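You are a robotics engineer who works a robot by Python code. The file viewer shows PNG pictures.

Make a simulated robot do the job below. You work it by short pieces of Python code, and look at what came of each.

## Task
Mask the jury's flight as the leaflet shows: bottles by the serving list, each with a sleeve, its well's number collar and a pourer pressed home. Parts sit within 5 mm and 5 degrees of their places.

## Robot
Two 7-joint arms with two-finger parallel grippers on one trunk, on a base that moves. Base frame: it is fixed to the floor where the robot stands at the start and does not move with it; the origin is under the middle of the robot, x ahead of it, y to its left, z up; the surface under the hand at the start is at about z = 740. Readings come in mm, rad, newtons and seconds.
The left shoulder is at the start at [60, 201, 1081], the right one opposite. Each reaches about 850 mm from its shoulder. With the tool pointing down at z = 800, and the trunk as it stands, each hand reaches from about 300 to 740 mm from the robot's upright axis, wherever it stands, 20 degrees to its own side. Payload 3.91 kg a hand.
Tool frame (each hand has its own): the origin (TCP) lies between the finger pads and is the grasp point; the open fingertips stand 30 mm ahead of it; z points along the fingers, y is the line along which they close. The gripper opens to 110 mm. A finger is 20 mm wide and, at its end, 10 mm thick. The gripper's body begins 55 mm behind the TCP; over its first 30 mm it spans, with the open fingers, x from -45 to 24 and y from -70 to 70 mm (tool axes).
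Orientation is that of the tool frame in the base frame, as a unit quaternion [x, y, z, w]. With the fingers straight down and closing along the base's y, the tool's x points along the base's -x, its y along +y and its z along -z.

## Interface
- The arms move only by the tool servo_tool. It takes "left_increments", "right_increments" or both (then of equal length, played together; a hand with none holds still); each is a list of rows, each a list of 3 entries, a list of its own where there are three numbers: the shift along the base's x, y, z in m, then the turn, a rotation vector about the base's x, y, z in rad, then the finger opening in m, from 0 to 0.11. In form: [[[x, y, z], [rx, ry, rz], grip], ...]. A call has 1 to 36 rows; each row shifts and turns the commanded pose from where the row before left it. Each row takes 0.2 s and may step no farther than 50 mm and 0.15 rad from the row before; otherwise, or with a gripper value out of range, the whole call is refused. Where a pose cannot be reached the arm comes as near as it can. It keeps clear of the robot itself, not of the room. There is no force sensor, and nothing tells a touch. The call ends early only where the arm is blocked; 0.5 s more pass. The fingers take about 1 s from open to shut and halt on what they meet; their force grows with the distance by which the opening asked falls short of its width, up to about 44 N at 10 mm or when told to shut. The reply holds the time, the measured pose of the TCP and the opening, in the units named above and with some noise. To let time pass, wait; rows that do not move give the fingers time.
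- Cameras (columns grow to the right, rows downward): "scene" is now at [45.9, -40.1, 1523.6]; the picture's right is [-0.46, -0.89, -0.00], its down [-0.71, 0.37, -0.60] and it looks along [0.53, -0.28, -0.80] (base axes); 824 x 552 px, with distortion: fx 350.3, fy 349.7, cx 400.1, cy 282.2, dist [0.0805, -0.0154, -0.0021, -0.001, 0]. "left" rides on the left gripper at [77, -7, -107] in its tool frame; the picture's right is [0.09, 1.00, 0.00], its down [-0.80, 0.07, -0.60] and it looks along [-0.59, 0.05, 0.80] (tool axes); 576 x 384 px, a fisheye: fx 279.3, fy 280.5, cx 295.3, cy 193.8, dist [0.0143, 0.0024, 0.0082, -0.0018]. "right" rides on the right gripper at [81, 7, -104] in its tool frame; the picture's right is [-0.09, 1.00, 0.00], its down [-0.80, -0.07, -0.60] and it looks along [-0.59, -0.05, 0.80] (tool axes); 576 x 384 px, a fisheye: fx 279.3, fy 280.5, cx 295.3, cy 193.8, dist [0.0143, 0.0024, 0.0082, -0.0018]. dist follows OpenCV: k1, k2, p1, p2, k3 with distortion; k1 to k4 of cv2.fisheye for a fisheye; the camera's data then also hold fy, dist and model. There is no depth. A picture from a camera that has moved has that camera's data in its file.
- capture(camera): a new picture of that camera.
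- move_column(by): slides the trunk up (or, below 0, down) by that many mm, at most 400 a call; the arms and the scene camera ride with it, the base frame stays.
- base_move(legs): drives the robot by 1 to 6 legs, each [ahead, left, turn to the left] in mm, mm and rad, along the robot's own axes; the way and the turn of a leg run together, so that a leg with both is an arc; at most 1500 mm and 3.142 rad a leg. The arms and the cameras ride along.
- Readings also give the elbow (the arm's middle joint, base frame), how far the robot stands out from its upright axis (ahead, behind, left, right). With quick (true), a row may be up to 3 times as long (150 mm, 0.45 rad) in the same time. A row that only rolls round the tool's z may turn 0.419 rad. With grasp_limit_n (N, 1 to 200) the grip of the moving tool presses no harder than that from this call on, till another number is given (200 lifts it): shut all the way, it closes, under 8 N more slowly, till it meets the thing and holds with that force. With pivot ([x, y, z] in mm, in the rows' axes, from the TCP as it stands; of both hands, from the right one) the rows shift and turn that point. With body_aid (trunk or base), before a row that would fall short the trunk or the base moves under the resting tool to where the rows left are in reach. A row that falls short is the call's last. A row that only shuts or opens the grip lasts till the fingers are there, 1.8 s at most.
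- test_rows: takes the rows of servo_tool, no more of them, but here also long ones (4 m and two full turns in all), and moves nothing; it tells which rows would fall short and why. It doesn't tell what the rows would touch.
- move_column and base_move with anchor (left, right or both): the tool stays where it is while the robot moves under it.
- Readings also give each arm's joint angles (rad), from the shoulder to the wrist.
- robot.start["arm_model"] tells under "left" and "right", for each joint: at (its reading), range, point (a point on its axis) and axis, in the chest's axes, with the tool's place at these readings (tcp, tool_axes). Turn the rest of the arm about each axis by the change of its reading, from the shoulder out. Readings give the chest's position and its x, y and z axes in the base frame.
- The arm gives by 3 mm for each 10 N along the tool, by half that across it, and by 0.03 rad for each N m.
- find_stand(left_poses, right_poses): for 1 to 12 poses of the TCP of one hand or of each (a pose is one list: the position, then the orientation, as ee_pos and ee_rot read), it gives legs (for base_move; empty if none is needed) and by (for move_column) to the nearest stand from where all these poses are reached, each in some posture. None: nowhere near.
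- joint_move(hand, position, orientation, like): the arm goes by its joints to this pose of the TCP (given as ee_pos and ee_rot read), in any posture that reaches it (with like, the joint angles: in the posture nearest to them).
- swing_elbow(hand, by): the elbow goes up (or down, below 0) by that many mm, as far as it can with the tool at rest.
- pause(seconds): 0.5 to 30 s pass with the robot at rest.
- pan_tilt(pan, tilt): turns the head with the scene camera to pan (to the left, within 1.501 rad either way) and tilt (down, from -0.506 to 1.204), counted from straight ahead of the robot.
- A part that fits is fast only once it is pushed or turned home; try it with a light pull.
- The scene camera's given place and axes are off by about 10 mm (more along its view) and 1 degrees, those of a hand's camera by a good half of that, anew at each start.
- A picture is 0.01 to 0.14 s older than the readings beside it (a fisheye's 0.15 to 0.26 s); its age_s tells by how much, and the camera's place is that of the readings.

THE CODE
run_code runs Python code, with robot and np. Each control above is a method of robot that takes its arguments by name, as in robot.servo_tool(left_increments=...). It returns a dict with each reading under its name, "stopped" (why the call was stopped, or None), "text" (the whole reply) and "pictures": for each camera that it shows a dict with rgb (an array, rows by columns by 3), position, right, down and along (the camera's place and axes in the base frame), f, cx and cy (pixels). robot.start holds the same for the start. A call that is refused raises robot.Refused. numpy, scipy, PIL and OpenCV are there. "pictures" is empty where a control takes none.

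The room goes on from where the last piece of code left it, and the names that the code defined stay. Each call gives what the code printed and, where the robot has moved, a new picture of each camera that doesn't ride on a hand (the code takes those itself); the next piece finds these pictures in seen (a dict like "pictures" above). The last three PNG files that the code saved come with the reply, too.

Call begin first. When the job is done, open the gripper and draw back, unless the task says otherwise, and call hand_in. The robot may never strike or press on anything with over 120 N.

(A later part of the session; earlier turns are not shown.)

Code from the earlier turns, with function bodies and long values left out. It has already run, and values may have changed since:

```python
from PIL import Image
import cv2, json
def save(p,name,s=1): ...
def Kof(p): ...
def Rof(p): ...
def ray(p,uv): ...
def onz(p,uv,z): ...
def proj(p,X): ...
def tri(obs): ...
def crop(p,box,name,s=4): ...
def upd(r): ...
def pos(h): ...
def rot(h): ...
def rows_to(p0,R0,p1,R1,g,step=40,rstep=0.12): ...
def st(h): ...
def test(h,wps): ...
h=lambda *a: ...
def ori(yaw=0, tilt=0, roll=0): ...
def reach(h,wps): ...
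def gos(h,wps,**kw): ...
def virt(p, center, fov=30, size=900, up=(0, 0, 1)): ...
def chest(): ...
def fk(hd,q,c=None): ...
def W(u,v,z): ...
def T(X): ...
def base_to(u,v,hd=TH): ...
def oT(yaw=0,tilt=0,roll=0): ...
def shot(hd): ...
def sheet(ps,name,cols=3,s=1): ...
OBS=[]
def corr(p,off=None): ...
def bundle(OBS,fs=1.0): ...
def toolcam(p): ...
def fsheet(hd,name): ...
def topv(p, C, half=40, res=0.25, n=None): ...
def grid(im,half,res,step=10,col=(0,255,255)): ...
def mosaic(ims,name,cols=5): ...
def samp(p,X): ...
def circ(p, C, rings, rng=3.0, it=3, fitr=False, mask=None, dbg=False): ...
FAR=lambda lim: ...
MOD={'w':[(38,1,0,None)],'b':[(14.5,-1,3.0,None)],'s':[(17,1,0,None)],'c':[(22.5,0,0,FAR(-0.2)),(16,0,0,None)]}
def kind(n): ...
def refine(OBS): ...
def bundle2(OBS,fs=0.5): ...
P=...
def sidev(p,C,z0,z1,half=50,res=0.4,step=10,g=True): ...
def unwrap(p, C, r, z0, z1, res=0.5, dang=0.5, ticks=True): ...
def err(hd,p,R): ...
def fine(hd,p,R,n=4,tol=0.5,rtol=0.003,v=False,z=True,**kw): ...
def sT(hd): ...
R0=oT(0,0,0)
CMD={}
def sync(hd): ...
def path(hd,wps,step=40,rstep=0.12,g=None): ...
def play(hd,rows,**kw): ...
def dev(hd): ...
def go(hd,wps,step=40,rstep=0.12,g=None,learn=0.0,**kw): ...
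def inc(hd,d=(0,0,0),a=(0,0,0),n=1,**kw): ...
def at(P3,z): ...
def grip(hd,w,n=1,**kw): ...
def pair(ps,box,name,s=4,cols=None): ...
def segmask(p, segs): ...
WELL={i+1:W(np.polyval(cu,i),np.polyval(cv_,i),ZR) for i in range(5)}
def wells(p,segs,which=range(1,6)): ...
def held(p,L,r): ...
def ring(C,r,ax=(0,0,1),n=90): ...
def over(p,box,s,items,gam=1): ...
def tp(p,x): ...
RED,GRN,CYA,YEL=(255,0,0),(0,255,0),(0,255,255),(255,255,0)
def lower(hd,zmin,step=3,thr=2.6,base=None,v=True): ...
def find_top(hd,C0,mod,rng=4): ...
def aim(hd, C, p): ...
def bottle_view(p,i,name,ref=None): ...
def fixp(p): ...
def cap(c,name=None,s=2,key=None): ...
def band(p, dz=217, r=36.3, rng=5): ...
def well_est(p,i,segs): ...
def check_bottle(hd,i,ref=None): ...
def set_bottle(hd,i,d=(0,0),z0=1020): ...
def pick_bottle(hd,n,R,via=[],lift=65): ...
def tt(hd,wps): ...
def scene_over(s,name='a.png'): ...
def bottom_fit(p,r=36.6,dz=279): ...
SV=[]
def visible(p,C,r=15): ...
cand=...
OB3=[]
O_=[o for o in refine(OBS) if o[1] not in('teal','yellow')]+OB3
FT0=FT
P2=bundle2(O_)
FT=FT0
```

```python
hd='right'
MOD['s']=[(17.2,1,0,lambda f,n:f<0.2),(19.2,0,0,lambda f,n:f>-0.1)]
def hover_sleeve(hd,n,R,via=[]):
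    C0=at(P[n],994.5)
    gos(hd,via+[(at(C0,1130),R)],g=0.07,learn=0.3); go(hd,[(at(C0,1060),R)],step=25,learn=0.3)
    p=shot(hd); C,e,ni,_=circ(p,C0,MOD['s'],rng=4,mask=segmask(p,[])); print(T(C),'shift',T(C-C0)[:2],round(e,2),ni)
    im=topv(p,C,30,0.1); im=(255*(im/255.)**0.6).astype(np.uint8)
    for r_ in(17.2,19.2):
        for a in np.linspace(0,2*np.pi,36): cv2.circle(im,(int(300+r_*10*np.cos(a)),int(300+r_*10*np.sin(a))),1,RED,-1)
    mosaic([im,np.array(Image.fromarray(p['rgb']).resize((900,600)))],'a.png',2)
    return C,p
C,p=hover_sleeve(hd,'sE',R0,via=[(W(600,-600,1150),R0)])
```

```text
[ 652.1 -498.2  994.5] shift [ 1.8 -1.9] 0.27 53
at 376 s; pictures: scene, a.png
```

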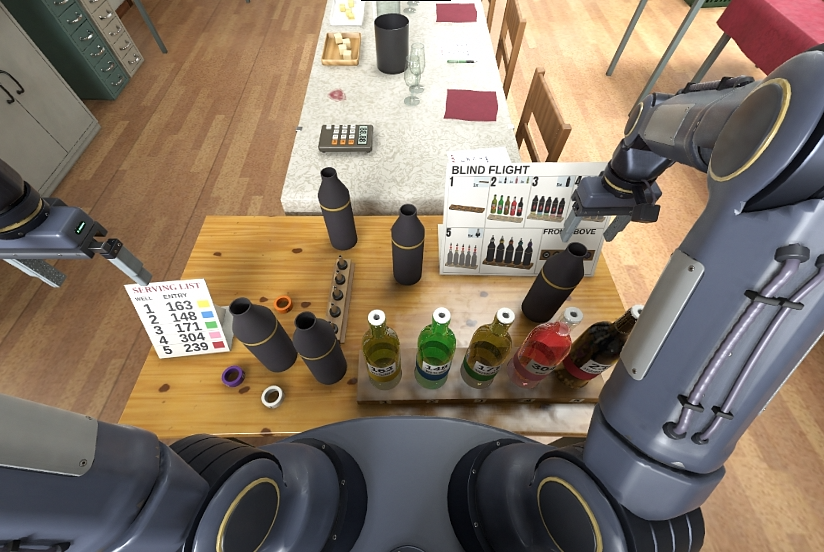

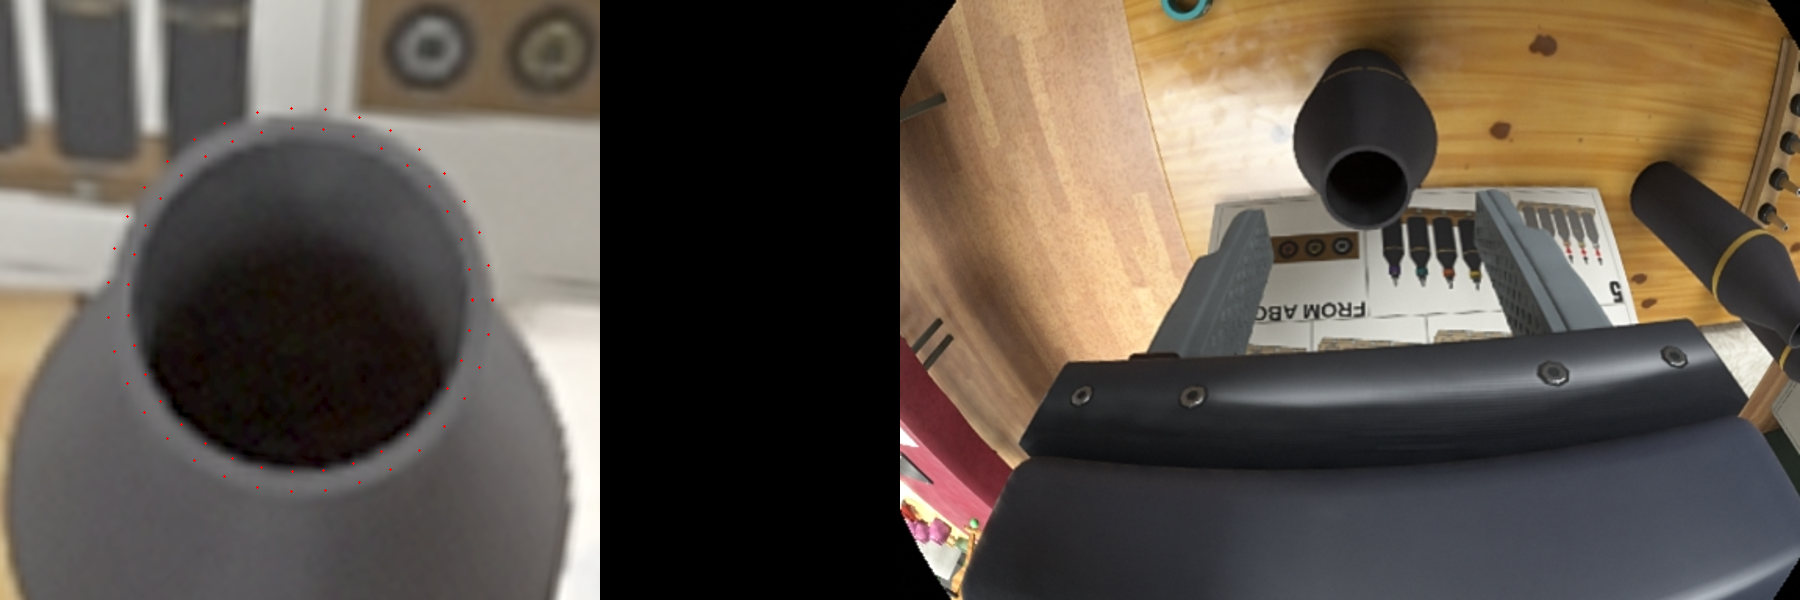

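```python
MOD['s']=[(16.7,1,0,lambda f,n:f<0.2),(18.8,0,0,lambda f,n:f>-0.1)]
def take_sleeve(hd,C,p,R,z=1006):
    t=aim(hd,C,p)
    go(hd,[(at(t,1030),R)],step=15,g=0.06)
    p=shot(hd); C2,e,ni,_=circ(p,C,MOD['s'],rng=3,mask=segmask(p,[])); print(' second look',T(C2-p['tcp'])[:2],round(e,2),ni)
    if ni>25: t=t+0.6*np.r_[(C2-p['tcp'])[:2],0]
    go(hd,[(at(t,z),R)],step=12); print(dev(hd))
    grip(hd,44); w=grip(hd,0); print('width',w); assert 33<w<41
    pa=shot(hd); inc(hd,(0,0,12),n=2); inc(hd,(0,0,48),n=3); pb=shot(hd); print(dev(hd))
    pair([pa,pb],(200,0,400,220),'a.png',4)
    return pa,pb
pa,pb=take_sleeve(hd,C+W(-0.4,0,0),p,R0)
```

```text
second look [-0.7 -1. ] 0.16 57
(array([ 0.2, -0.2,  0.4]), array([ 0. ,  0. , -0.4]))
width 37.8
(array([ 0.7,  1. , -0.3]), array([ 0. ,  0. , -0.4]))
at 383 s; pictures: scene, a.png
```

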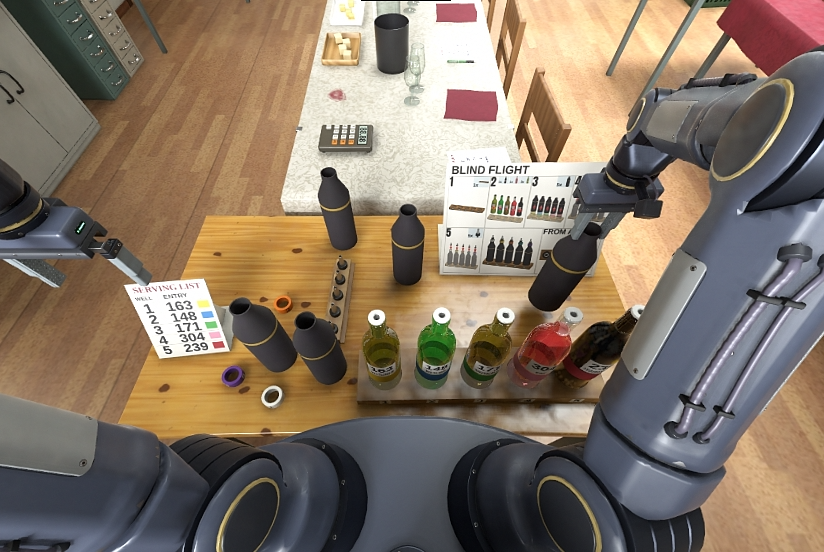

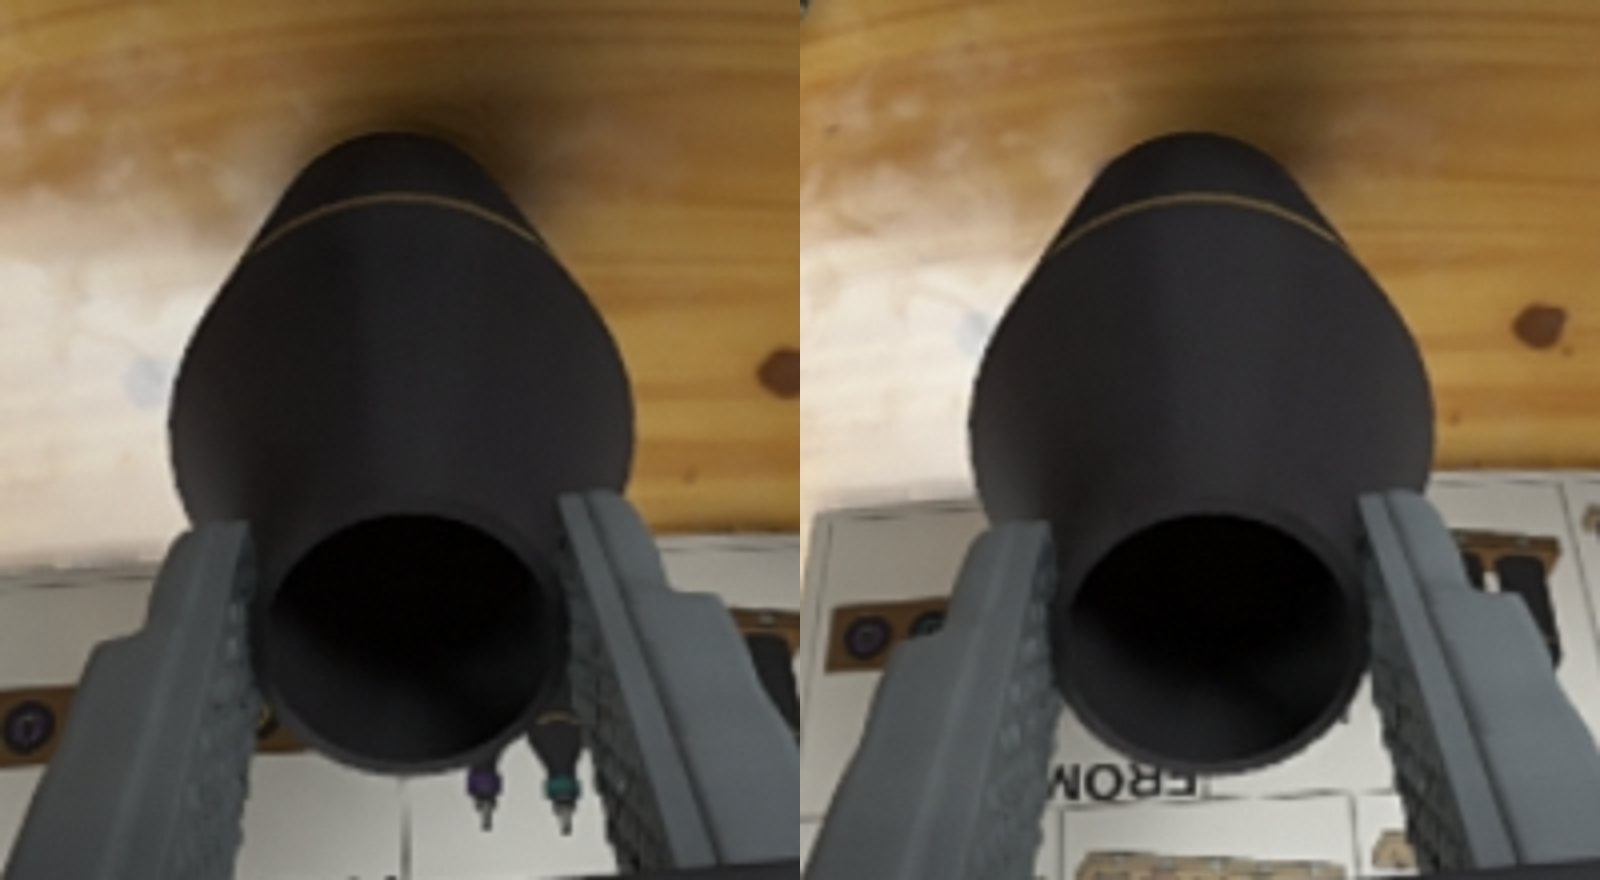

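```python
def sleeve_in_tool(p,dzt=11.5):
    B,e,ni,_=circ(p,tp(p,[0,0,dzt+255.5]),[(40.2,1,0,lambda f,n:f<-0.55)],rng=5)
    Tp,e2,n2,_=circ(p,tp(p,[0,0,dzt]),[(16.7,1,0,lambda f,n:f<0.0),(18.8,0,0,lambda f,n:f>0.5)],rng=3)
    b=p['R'].inv().apply(B-p['tcp']); t=p['R'].inv().apply(Tp-p['tcp']); print(' foot',b,round(e,2),ni,'neck',t,round(e2,2),n2); return b,t
sleeve_in_tool(pa); b,t_=sleeve_in_tool(pb)
i=5; Tt=P['t%d'%i]
gos(hd,[(at(P['sE'],1100),R0),(at(Tt+W(110,0,0),1345),R0),(at(Tt,1345),R0)],step=25); print(dev(hd)); sT(hd)
p=shot(hd); save(p,'a.png',2); b,t_=sleeve_in_tool(p); print(T(tp(p,b)),T(Tt))
```

```text
foot [  0.1   0.3 267. ] 0.06 22 neck [ 0.2 -0.2 11.5] 0.21 32
 foot [  0.1   0.2 267. ] 0.12 23 neck [ 0.2 -0.1 11.5] 0.23 35
(array([ 1.9,  1.3, -0.8]), array([-2. , -0.2,  1.6]))
right uvz [ 476.5 -522.9 1344.2] z [0.0, -0.002, -1.0] x [-1.0, -0.002, -0.0] w 37.8 q [-0.62, -0.11, -0.6, 1.307, -0.44, 1.901, -0.133] elb [ 181.9 -486.4 1448. ] chest 1140.8
 foot [  0.4   0.4 267. ] 0.24 10 neck [ 0.1 -0.2 11.5] 0.14 36
[ 474.7 -524.8 1078.5] [ 474.6 -524.2 1055.6]
at 388 s; pictures: scene, a.png
```

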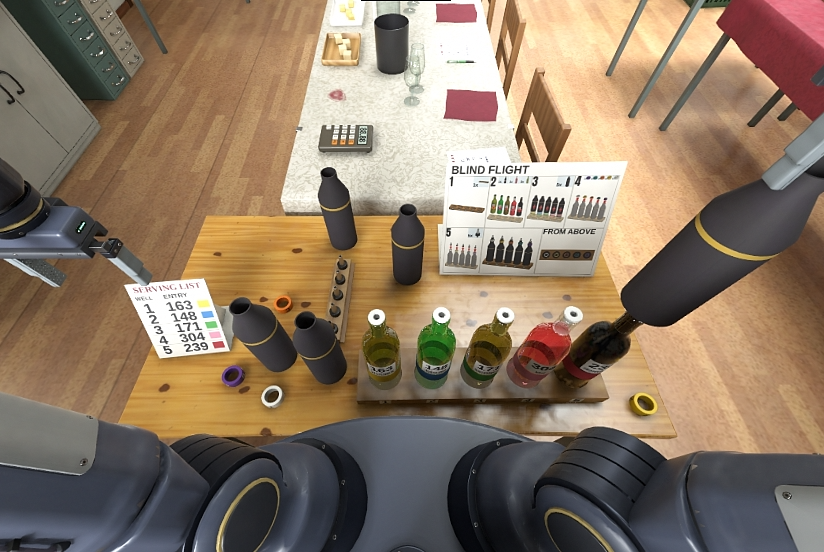

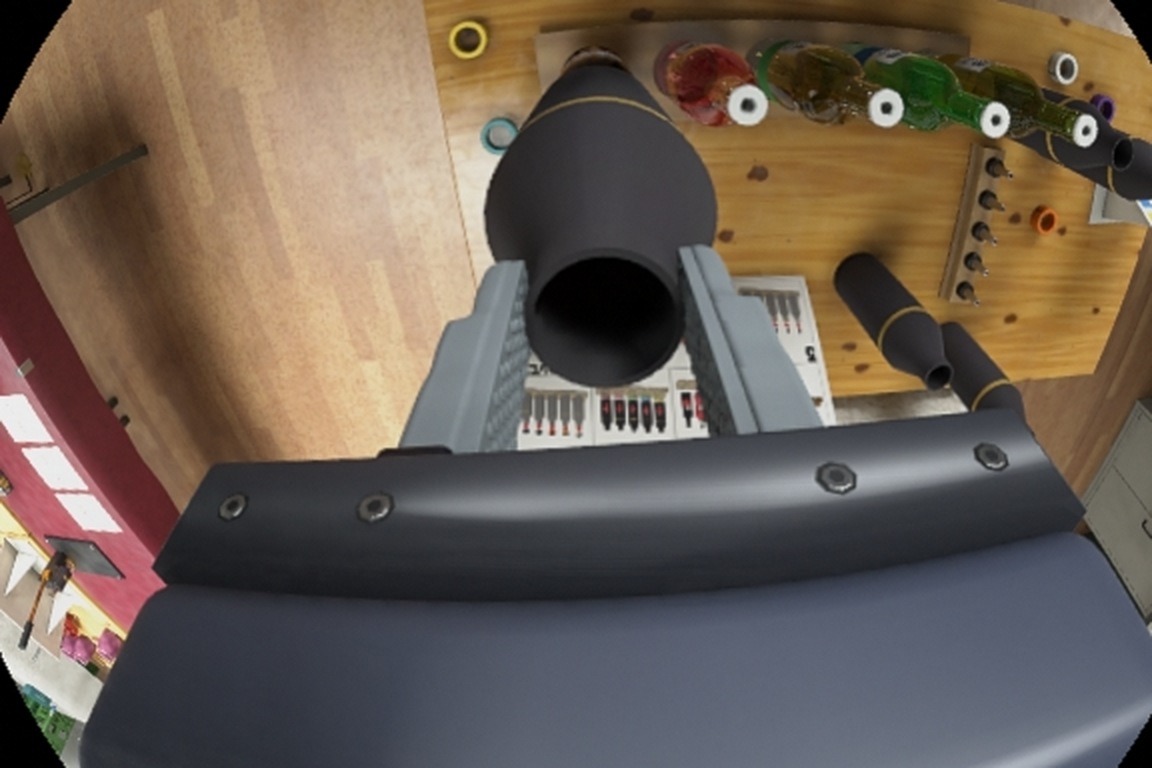

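```python
def guarded(hd,zto,step,thr=3.5,lat=5):
    log=[]
    while CMD[hd][0][2]>zto+0.01:
        inc(hd,(0,0,-min(step,CMD[hd][0][2]-zto))); d,a=dev(hd); log.append((round(float(CMD[hd][0][2])),np.round(d,1).tolist(),round(float(np.hypot(a[0],a[1])))))
        if d[2]>thr or np.hypot(d[0],d[1])>lat: print(log); print('HALT'); return False
    print(log); return True
def tops_off(p,skip=(),rng=4):
    out={}
    for j in WELL:
        C0=P['t%d'%j]
        if j in skip or not visible(p,C0): continue
        C,e,ni,_=circ(p,C0,MOD['b'],rng=rng)
        if ni>40: out[j]=T(C-C0)[:2]
    return out
go(hd,[(at(Tt,1265),R0)],step=15); p=shot(hd); print(dev(hd),tops_off(p,[5]),T(tp(p,[0.1,0.25,267])-Tt)[:2])
ok=guarded(hd,1190,6)
p=shot(hd); pair([pb,p],(200,0,400,220),'a.png',4)
```

```text
(array([ 0.1,  0.5, -1.2]), array([-2. , -0.2, -0.4])) {2: array([-1.2,  0.3]), 3: array([-1. ,  0.8]), 4: array([-1.,  2.])} [0.8 0.7]
[(1259, [-0.4, 0.7, -0.1], 2), (1253, [0.3, -0.5, 0.9], 2), (1247, [0.7, 0.3, -0.1], 2), (1241, [0.0, 0.5, -0.7], 2), (1235, [0.9, 0.6, -0.0], 3), (1229, [0.1, 0.8, -0.4], 2), (1223, [-0.2, -0.6, -0.3], 2), (1217, [0.6, -1.8, 1.8], 3), (1211, [-0.1, 0.5, 0.8], 2), (1205, [1.5, -0.8, 1.2], 0), (1199, [1.2, 0.2, 0.5], 4), (1193, [0.9, -0.1, 0.6], 2), (1190, [1.0, -0.3, 1.5], 3)]
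at 398 s; pictures: scene, a.png
```

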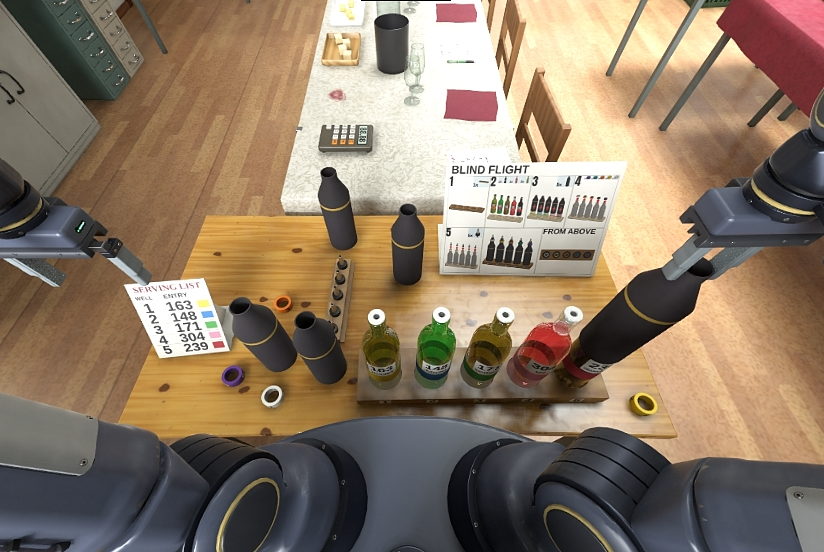

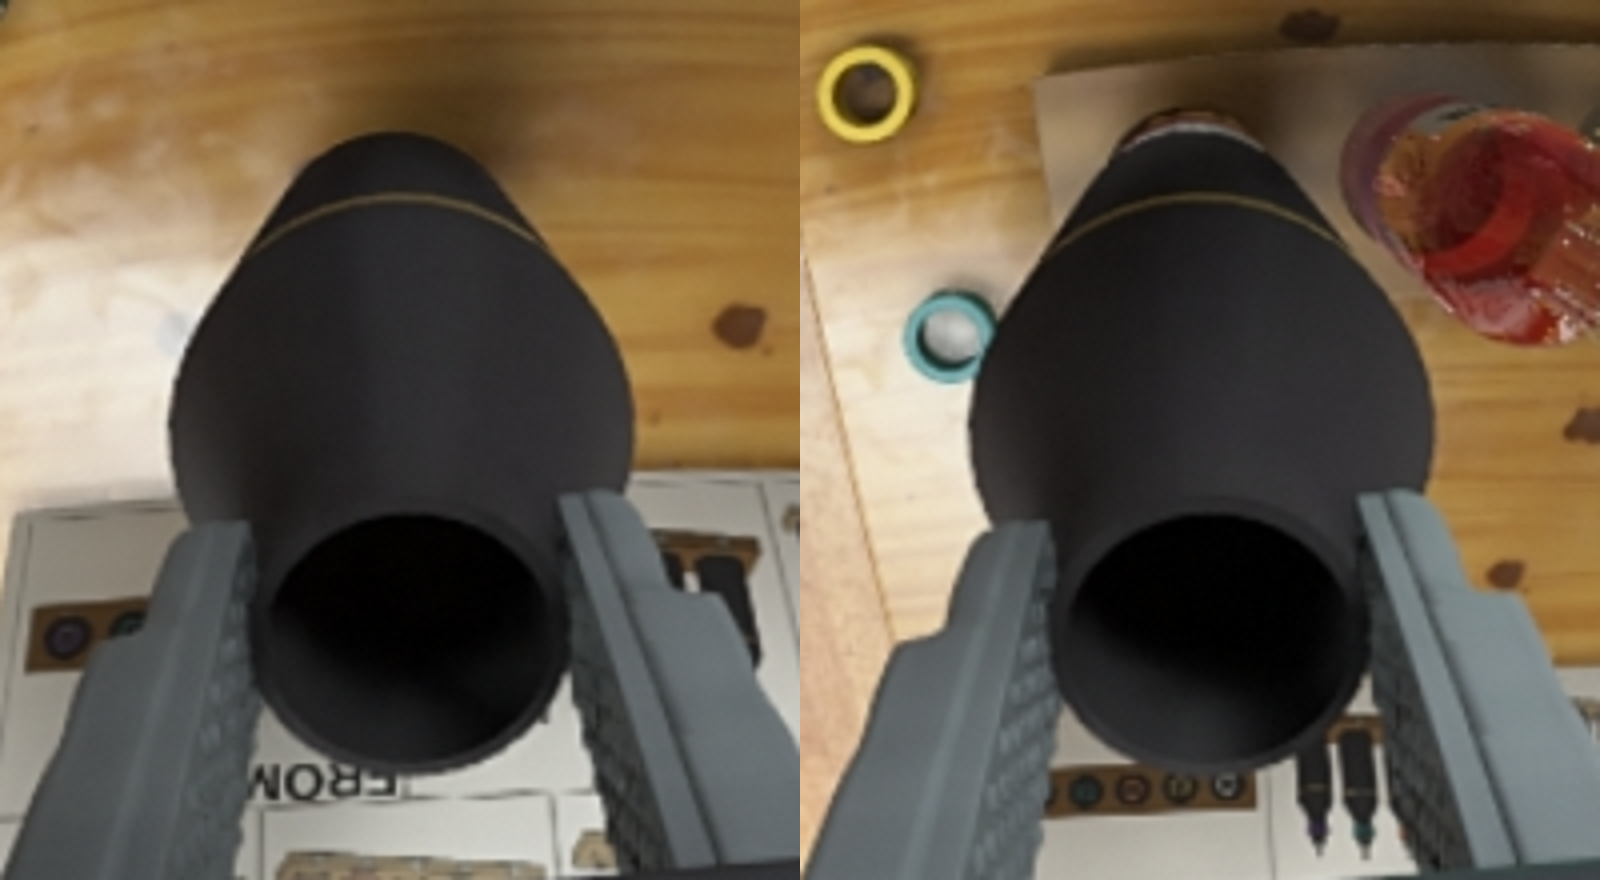

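```python
inc(hd,(-0.6,0,-5))
ok=guarded(hd,1105,10) and guarded(hd,1070,5)
p1=shot(hd)
if ok: ok=guarded(hd,1030,2.5,thr=2.8)
p=shot(hd); print(pos(hd)); pair([p1,p],(200,0,400,220),'a.png',4)
```

```text
[(1175, [0.4, -0.5, -0.9], 2), (1165, [1.1, 0.0, -1.0], 0), (1155, [0.0, -0.1, -0.6], 2), (1145, [0.2, 0.5, -0.7], 2), (1135, [1.2, 0.5, -0.2], 2), (1125, [0.4, 1.0, 2.3], 4), (1115, [0.6, 1.4, 0.8], 4), (1105, [0.6, -1.0, 1.7], 2)]
[(1100, [-0.6, -1.0, 0.9], 4), (1095, [-0.9, 0.3, 0.2], 4), (1090, [0.1, -0.3, -0.3], 4), (1085, [1.7, -0.5, 0.6], 4), (1080, [0.9, 0.2, -0.4], 4), (1075, [-0.2, -0.3, -0.5], 4), (1070, [0.7, -2.1, 0.1], 4)]
[(1068, [-0.7, 0.2, -0.8], 4), (1065, [-0.3, 1.6, 0.7], 4), (1062, [-0.1, -0.2, 1.4], 4), (1060, [-0.5, -0.4, -0.6], 4), (1058, [0.3, 0.5, -0.7], 4), (1055, [-1.0, 0.8, 0.2], 4), (1052, [0.1, -0.4, -0.7], 4), (1050, [1.2, -1.4, 0.2], 2), (1048, [0.5, 0.6, 1.3], 4), (1045, [-0.2, -0.3, 0.7], 2), (1042, [0.1, -0.7, -0.9], 3), (1040, [0.9, -0.3, -0.2], 4), (1038, [1.2, 0.3, 2.7], 3), (1035, [1.2, 0.3, 5.2], 3)]
HALT
[ 366.5 -605.  1040.2]
at 415 s; pictures: scene, a.png
```

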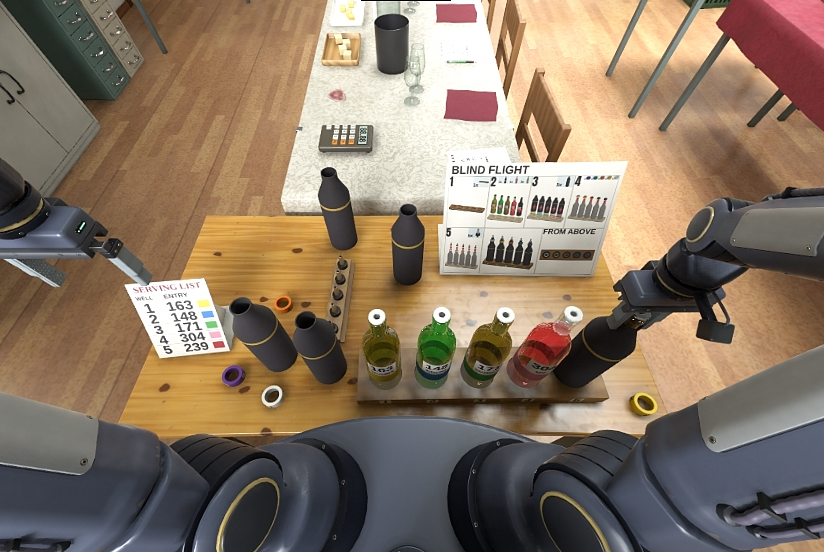

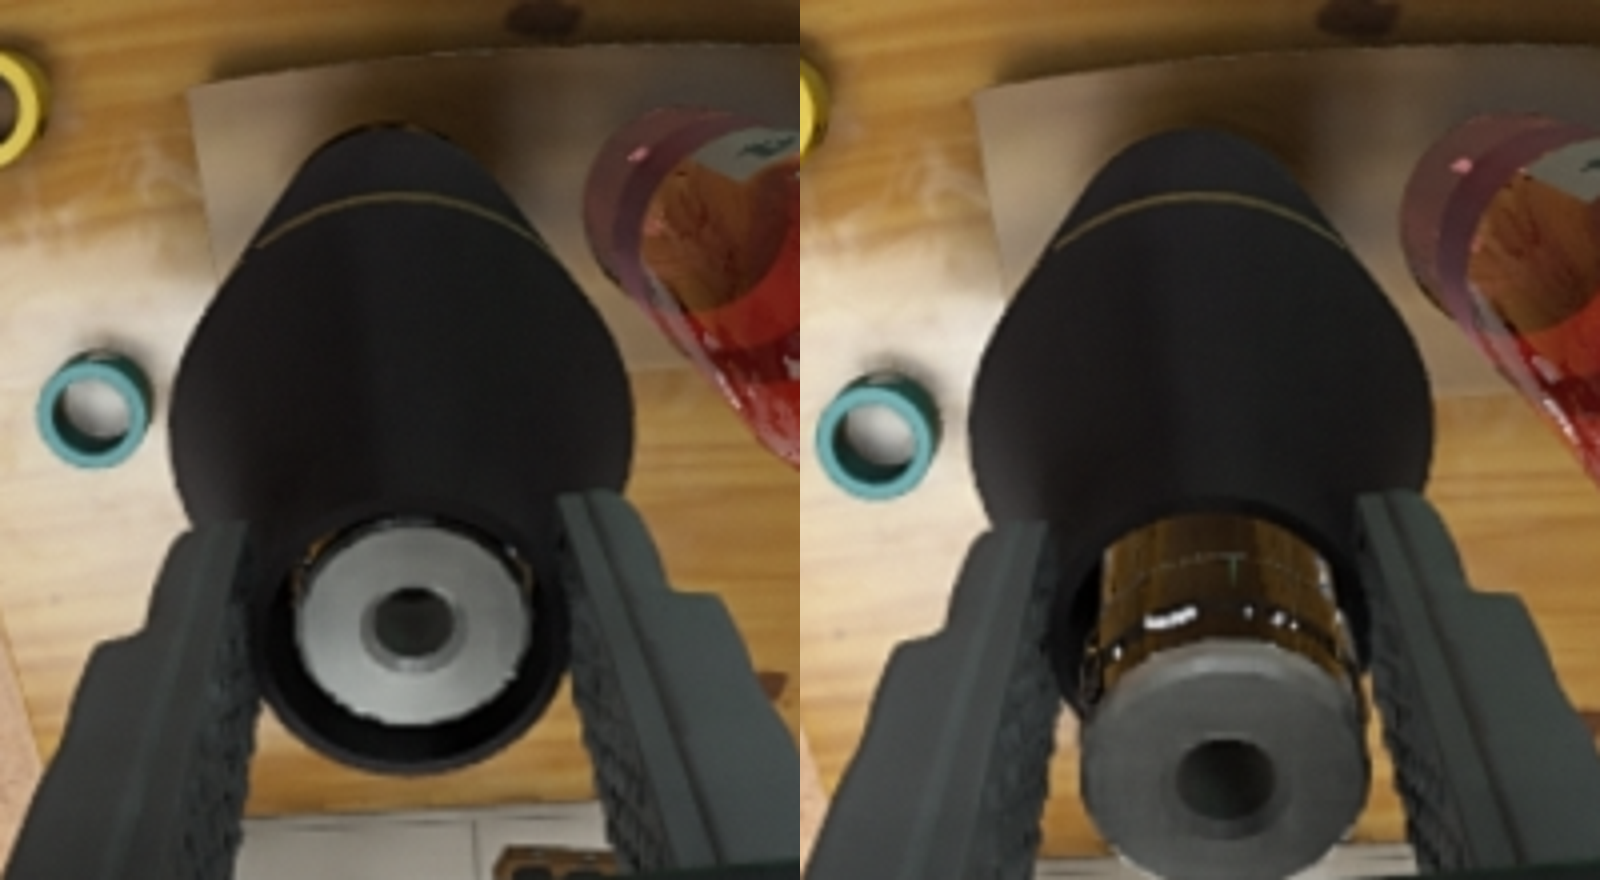

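```python
def release(hd,w,up=1120):
    inc(hd,(0,0,max(0,dev(hd)[0][2]-1.5))); grip(hd,w+6); grip(hd,w+24)
    go(hd,[(at(CMD[hd][0],up),None)],step=20)
release(hd,38)
C,p=hover_sleeve(hd,'sD',R0,via=[(W(560,-450,1140),R0)])
```

```text
[ 771.8 -156.2  994.5] shift [1.4 0.2] 0.43 45
at 423 s; pictures: scene, a.png
```

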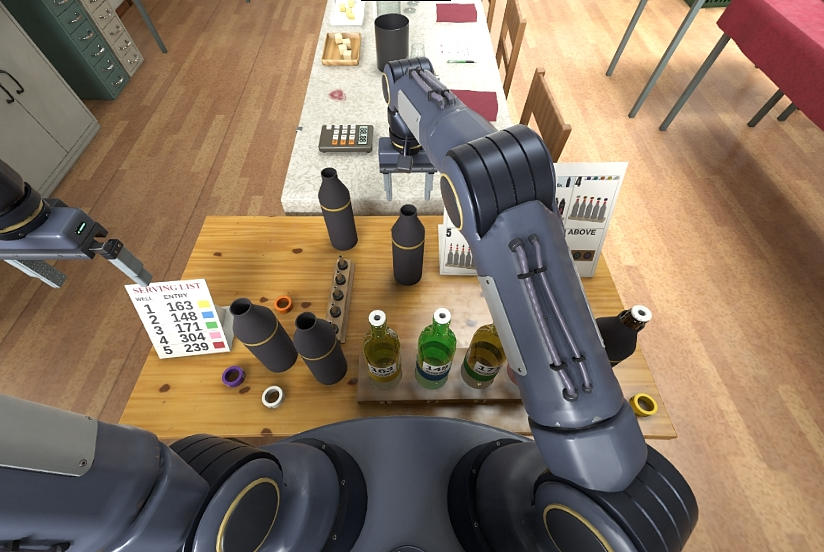

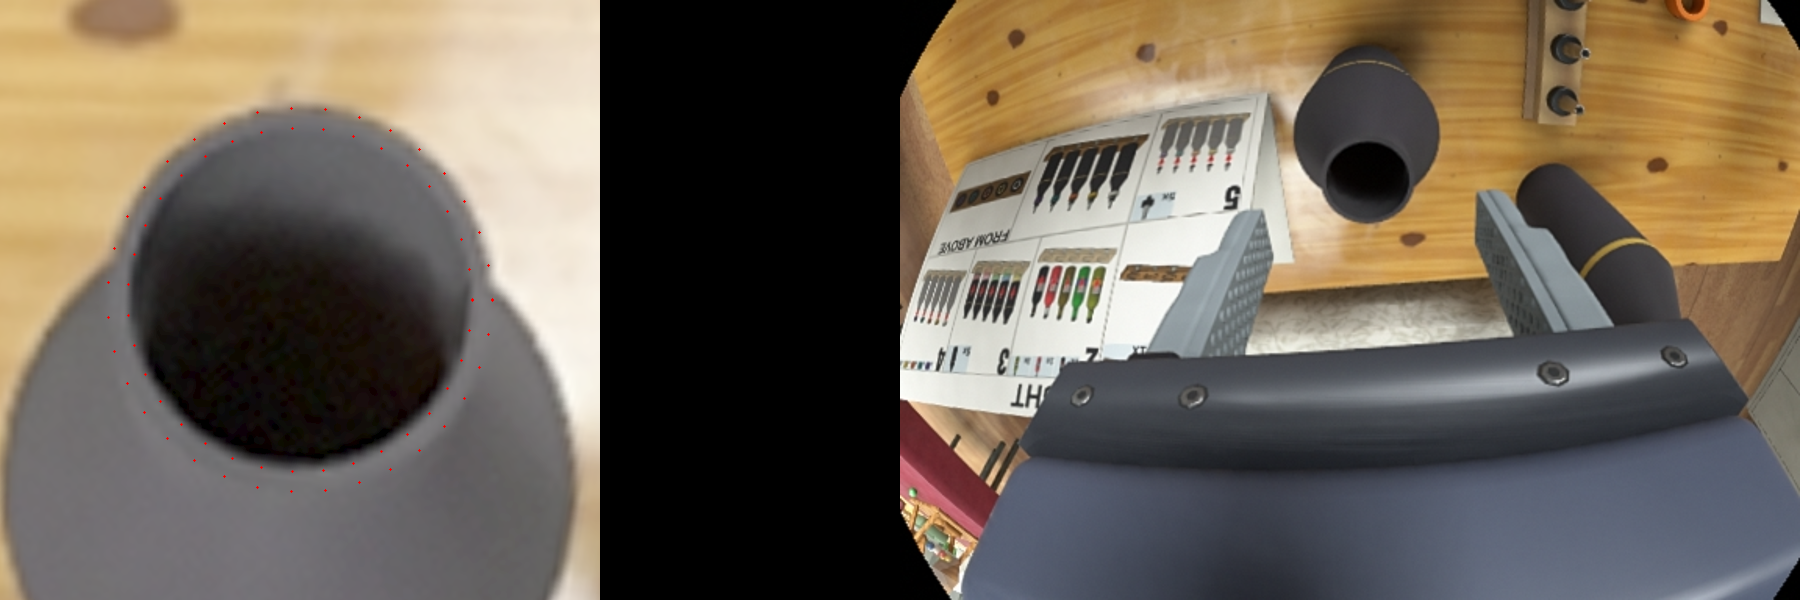

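```python
def sleeve_over(hd,i,via,b):
    Tt=P['t%d'%i]; t=Tt-R0.apply([b[0]*0.7,b[1]*0.7,0])
    gos(hd,via+[(at(t,1345),R0)],step=25); print(dev(hd))
    p=shot(hd); print('foot-top',T(tp(p,b)-Tt),tops_off(p,[i])); save(p,'b.png',1.5)
    return t
pa,pb=take_sleeve(hd,C+W(0.4,0,0),p,R0); b,t_=sleeve_in_tool(pb)
t=sleeve_over(hd,4,[(W(640,-190,1150),R0),(at(P['t4']+W(110,20,0),1345),R0)],b)
```

```text
second look [-0.8  0.6] 0.19 75
(array([-0.1,  0.5,  0.1]), array([-3.4, -6.4, -2.4]))
width 37.8
(array([ 1.4,  0.7, -0.4]), array([-3.8, -2.4, -0.4]))
 foot [  1.3   0.9 267. ] 0.14 23 neck [ 0.3 -0.2 11.5] 0.2 45
(array([ 0.9, -0.2, -0.1]), array([-3.8, -2.4, -0.4]))
foot-top [ 1.8 -0.2 21.4] {1: array([0. , 0.8]), 2: array([-1.1,  0.4]), 3: array([-0.7,  0.1]), 5: array([-0.2,  0.7])}
at 438 s; pictures: scene, a.png, b.png
```

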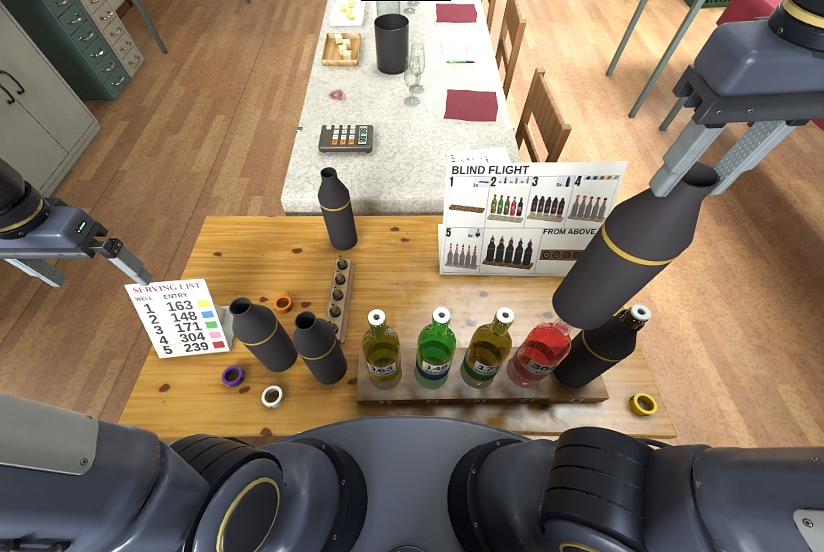

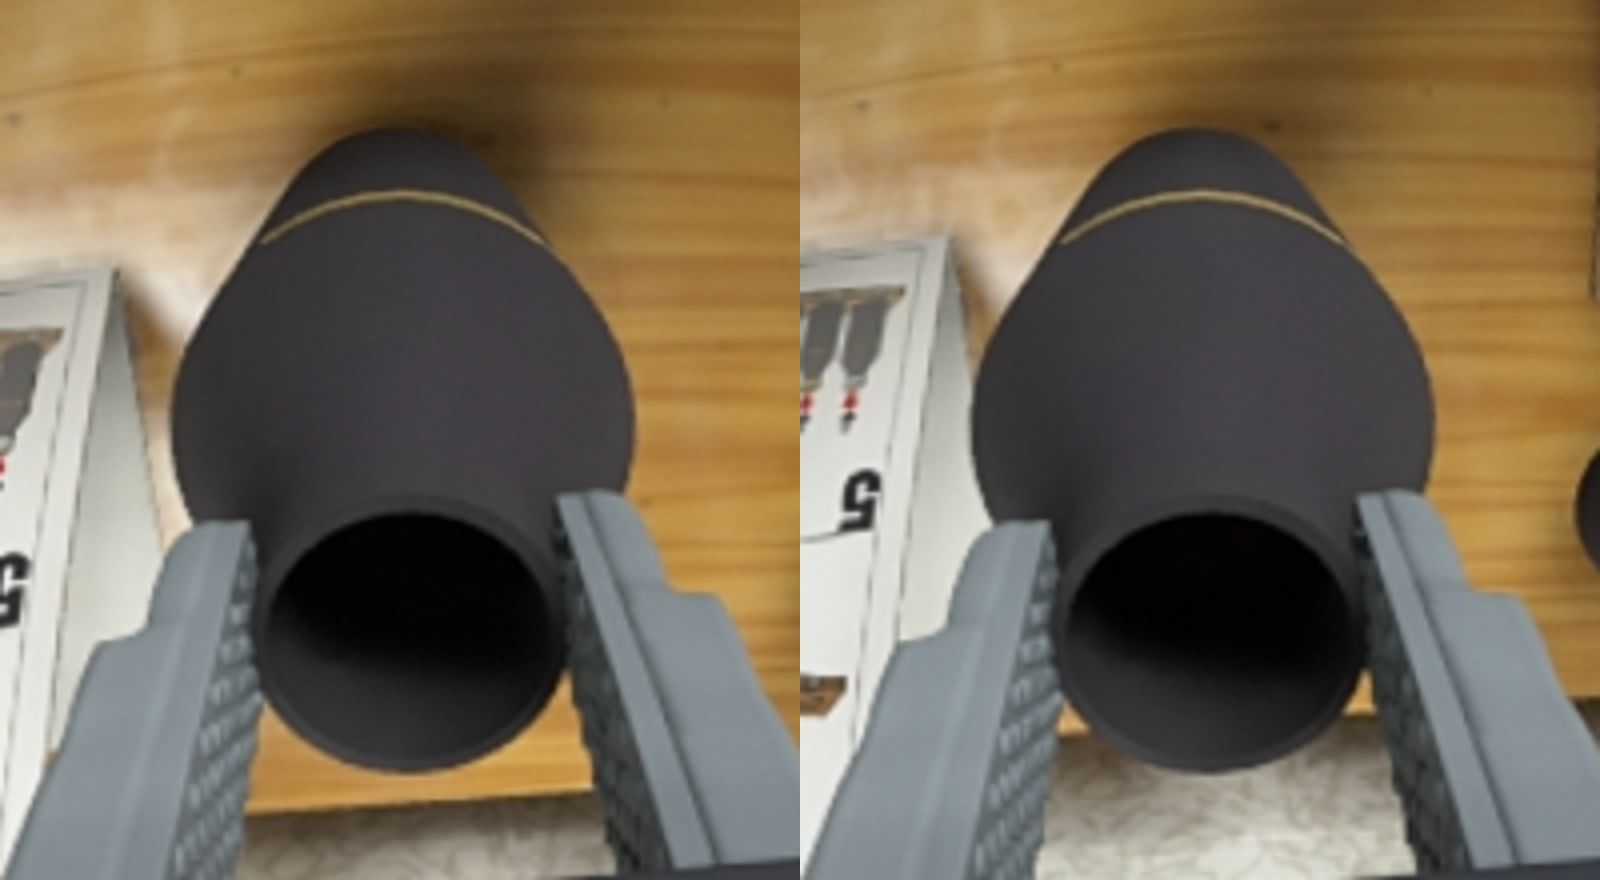

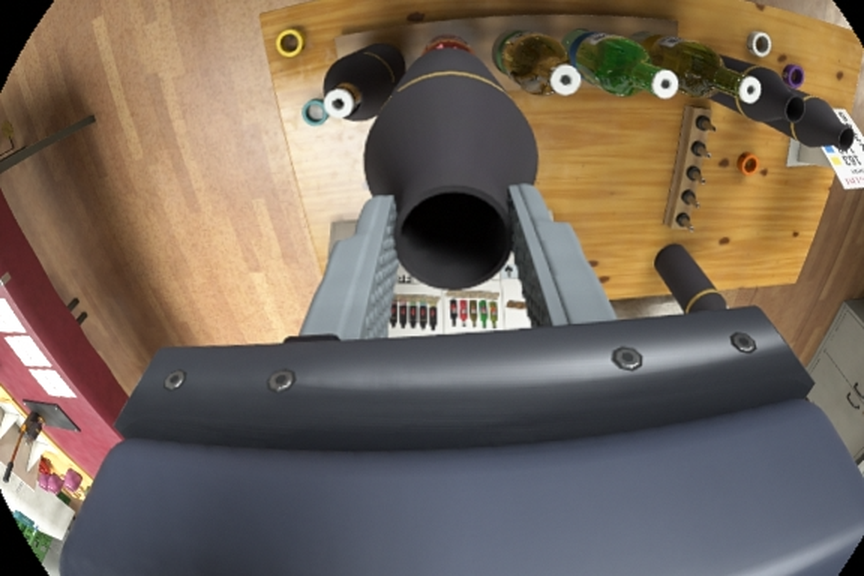

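```python
def sleeve_down(hd,i,b,t_):
    Tt=P['t%d'%i]
    go(hd,[(at(CMD[hd][0],1275),None)],step=15)
    def miss(x):
        p=shot(hd); o=tops_off(p,[i]); nb=[o[j] for j in o if abs(j-i)==1] or list(o.values()) or [np.zeros(2)]
        m=T(tp(p,x)-Tt)[:2]-np.mean(nb,0); print(' miss',m,o); return m
    m=miss(b); assert np.linalg.norm(m)<5
    inc(hd,(-m[0]*.8,-m[1]*.8,-15))
    ok=guarded(hd,1190,7)
    if ok:
        m=miss((b+t_)/2); m=np.clip(m,-2,2); inc(hd,(-m[0]*.5,-m[1]*.5,-8))
        ok=guarded(hd,1105,11) and guarded(hd,1070,5) and guarded(hd,1048,7.5)
    if ok: guarded(hd,1032,2.5,thr=2.5)
    p=shot(hd); print('rest',pos(hd)[2]); pair([p],(170,0,430,240),'a.png',4)
    return ok and abs(pos(hd)[2]-1040.3)<2.5
ok=sleeve_down(hd,4,b,t_); print(ok)
if ok: release(hd,38)
```

```text
miss [ 1.5 -0.6] {1: array([-0.8, -0.4]), 2: array([-1.9, -0.3]), 3: array([-1.4, -0.4]), 5: array([-0.5, -0.9])}
[(1253, [-0.9, -0.4, 0.7], 3), (1246, [1.4, -0.4, 0.0], 3), (1239, [0.3, 0.1, 0.1], 4), (1232, [-0.1, -0.7, -0.2], 3), (1225, [2.4, 1.7, -1.4], 3), (1218, [1.2, 1.0, -0.4], 3), (1211, [1.1, -0.3, -0.1], 3), (1204, [1.9, -0.6, -0.2], 2), (1197, [0.7, 0.1, -1.7], 2), (1190, [1.6, 0.7, 0.0], 2)]
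 miss [2.1 0.9] {2: array([-1.3, -1.4]), 3: array([-0.7, -0.9])}
[(1171, [-0.0, -0.3, 0.0], 4), (1160, [0.3, 0.5, 0.3], 3), (1149, [1.1, -0.6, 0.3], 2), (1138, [0.6, 0.7, -0.2], 3), (1127, [0.3, 1.6, 0.6], 4), (1116, [-1.0, -0.4, 1.4], 3), (1105, [1.1, 0.6, -0.9], 3)]
[(1100, [0.9, -0.8, -2.5], 2), (1095, [0.8, -0.3, -0.7], 2), (1090, [0.2, -0.9, -0.6], 4), (1085, [1.2, 0.9, -0.3], 3), (1080, [1.8, -0.7, -0.4], 2), (1075, [1.3, -1.0, -0.6], 4), (1070, [0.5, 0.8, -0.5], 3)]
[(1062, [3.4, 0.4, -0.9], 4), (1055, [1.9, -0.3, -0.1], 3), (1048, [1.4, -0.3, -0.6], 3)]
[(1046, [0.9, 1.1, -0.7], 4), (1043, [0.2, -0.8, -1.1], 3), (1040, [1.1, 0.4, 0.1], 3), (1038, [0.9, 0.5, 2.6], 4)]
HALT
rest 1040.6
True
at 464 s; pictures: scene, a.png
```

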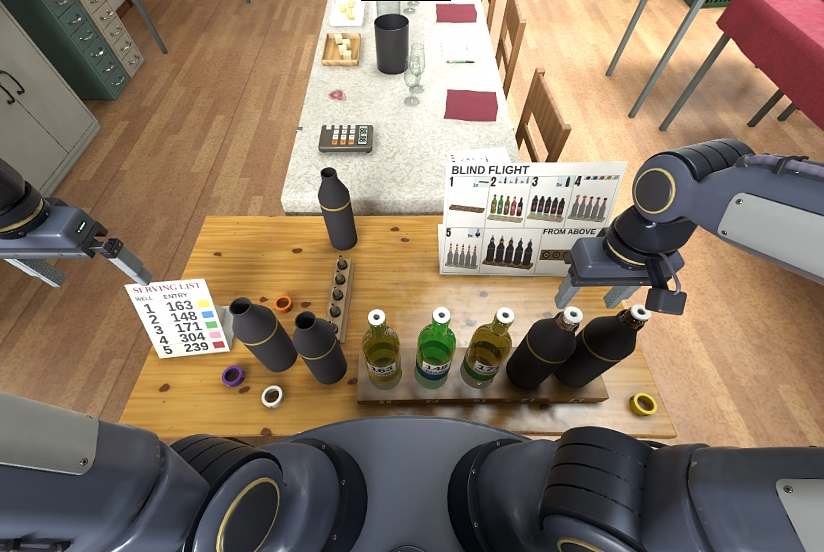

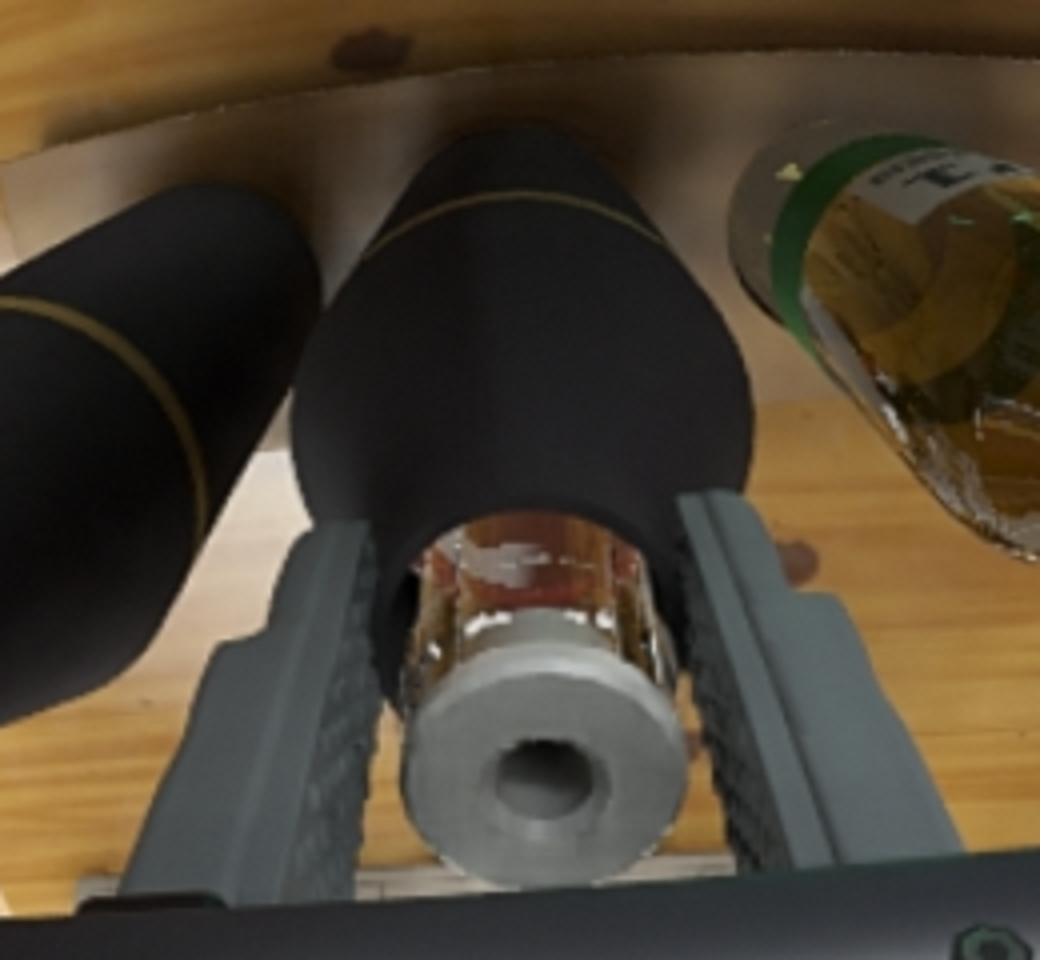

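```python
gos('right',[(W(480,-640,1170),R0)],learn=0.3)
hd='left'; Rt=oT(0,28); zt=Rt.as_matrix()[:,2]
C0=at(P['sC'],994.7)
gos(hd,[(W(700,100,1150),oT(0,10)),(at(C0-W(60,0,0),1110),Rt)],g=0.07,learn=0.3); p1=shot(hd)
gos(hd,[(at(C0-W(12,0,0),1060),Rt)],step=20,learn=0.3); p=shot(hd); sT(hd)
ims=[]
for q in(p1,p): ims.append(grid((255*(topv(q,C0,40,0.125)/255.)**0.6).astype(np.uint8),40,0.125,5))
mosaic(ims,'a.png',2)
```

```text
left uvz [ 888.8   37.4 1060.6] z [0.468, -0.002, -0.884] x [-0.884, -0.0, -0.468] w 70.3 q [-0.281, 1.03, -0.49, 0.894, 0.072, 0.791, -0.005] elb [ 491.5   36.7 1331.4] chest 1139.7
at 471 s; pictures: scene, a.png
```

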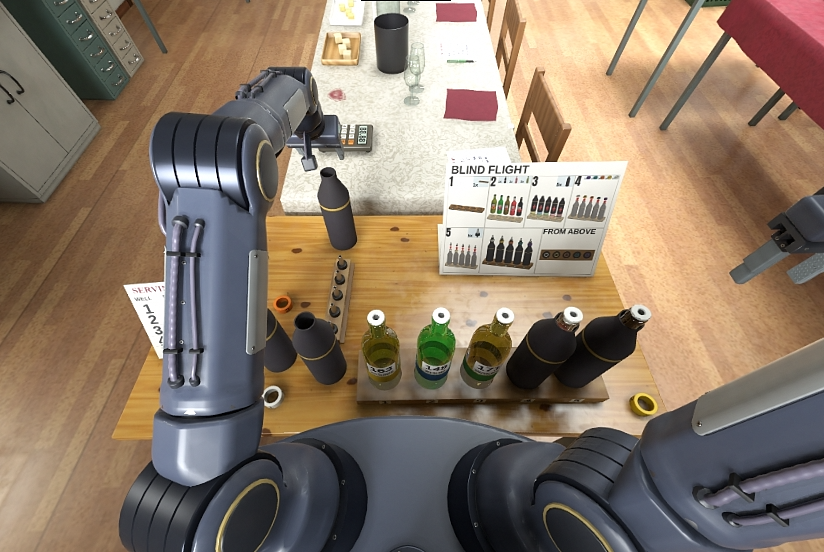

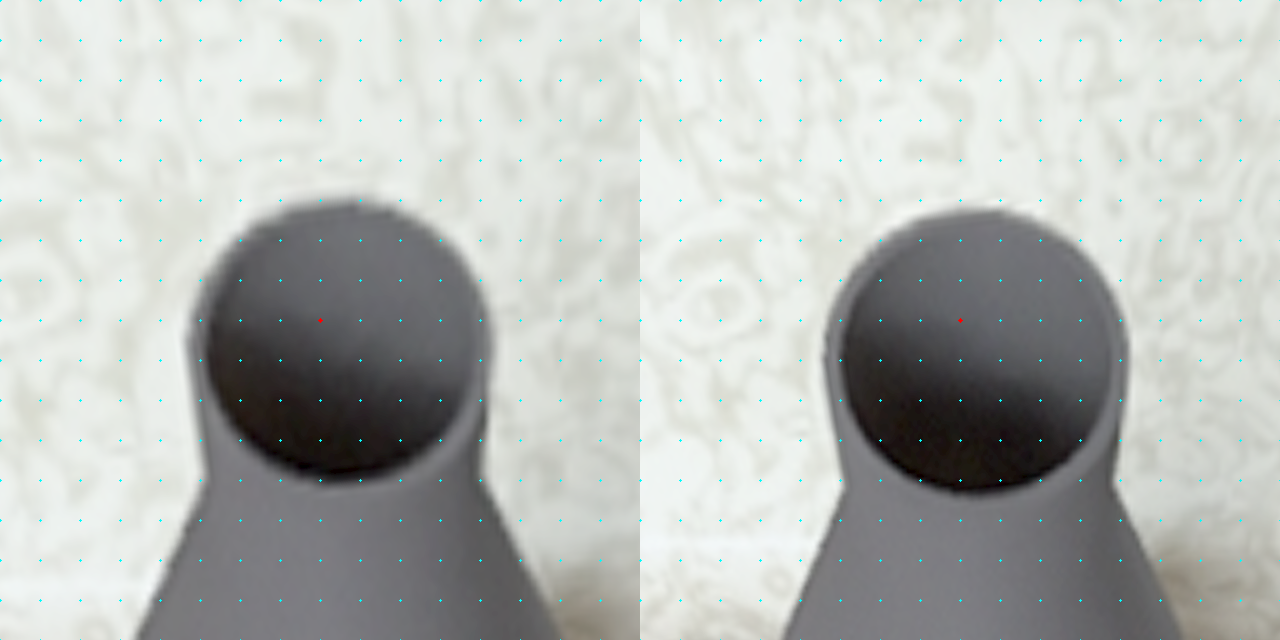

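```python
C,e,ni,_=circ(p,C0+W(-4.7,-2,0),MOD['s'],rng=2); print(T(C),e,ni)
t=aim(hd,C,p); t=at(t,989)-18*zt
way=[(at(t,t[2]+30),Rt),(W(840,-30,t[2]+50),Rt),(W(770,-100,t[2]+50),Rt),(W(660,-170,t[2]+40),Rt),(W(660,-170,t[2]+9),Rt)]
assert reach(hd,[(t,Rt)]+way)
go(hd,[(t,Rt)],step=15,g=0.06); print(dev(hd))
grip(hd,44); w=grip(hd,0); print(w); assert 35<w<40
pa=shot(hd); go(hd,way[:1],step=10); pb=shot(hd); pair([pa,pb],(190,0,390,240),'a.png',4); ztake=t[2]
```

```text
[895.8  35.5 994.7] 0.2907531480084201 48
(array([ 0.4, -0.5,  1.3]), array([0.2, 1.7, 0.1]))
38.1
at 476 s; pictures: scene, a.png
```

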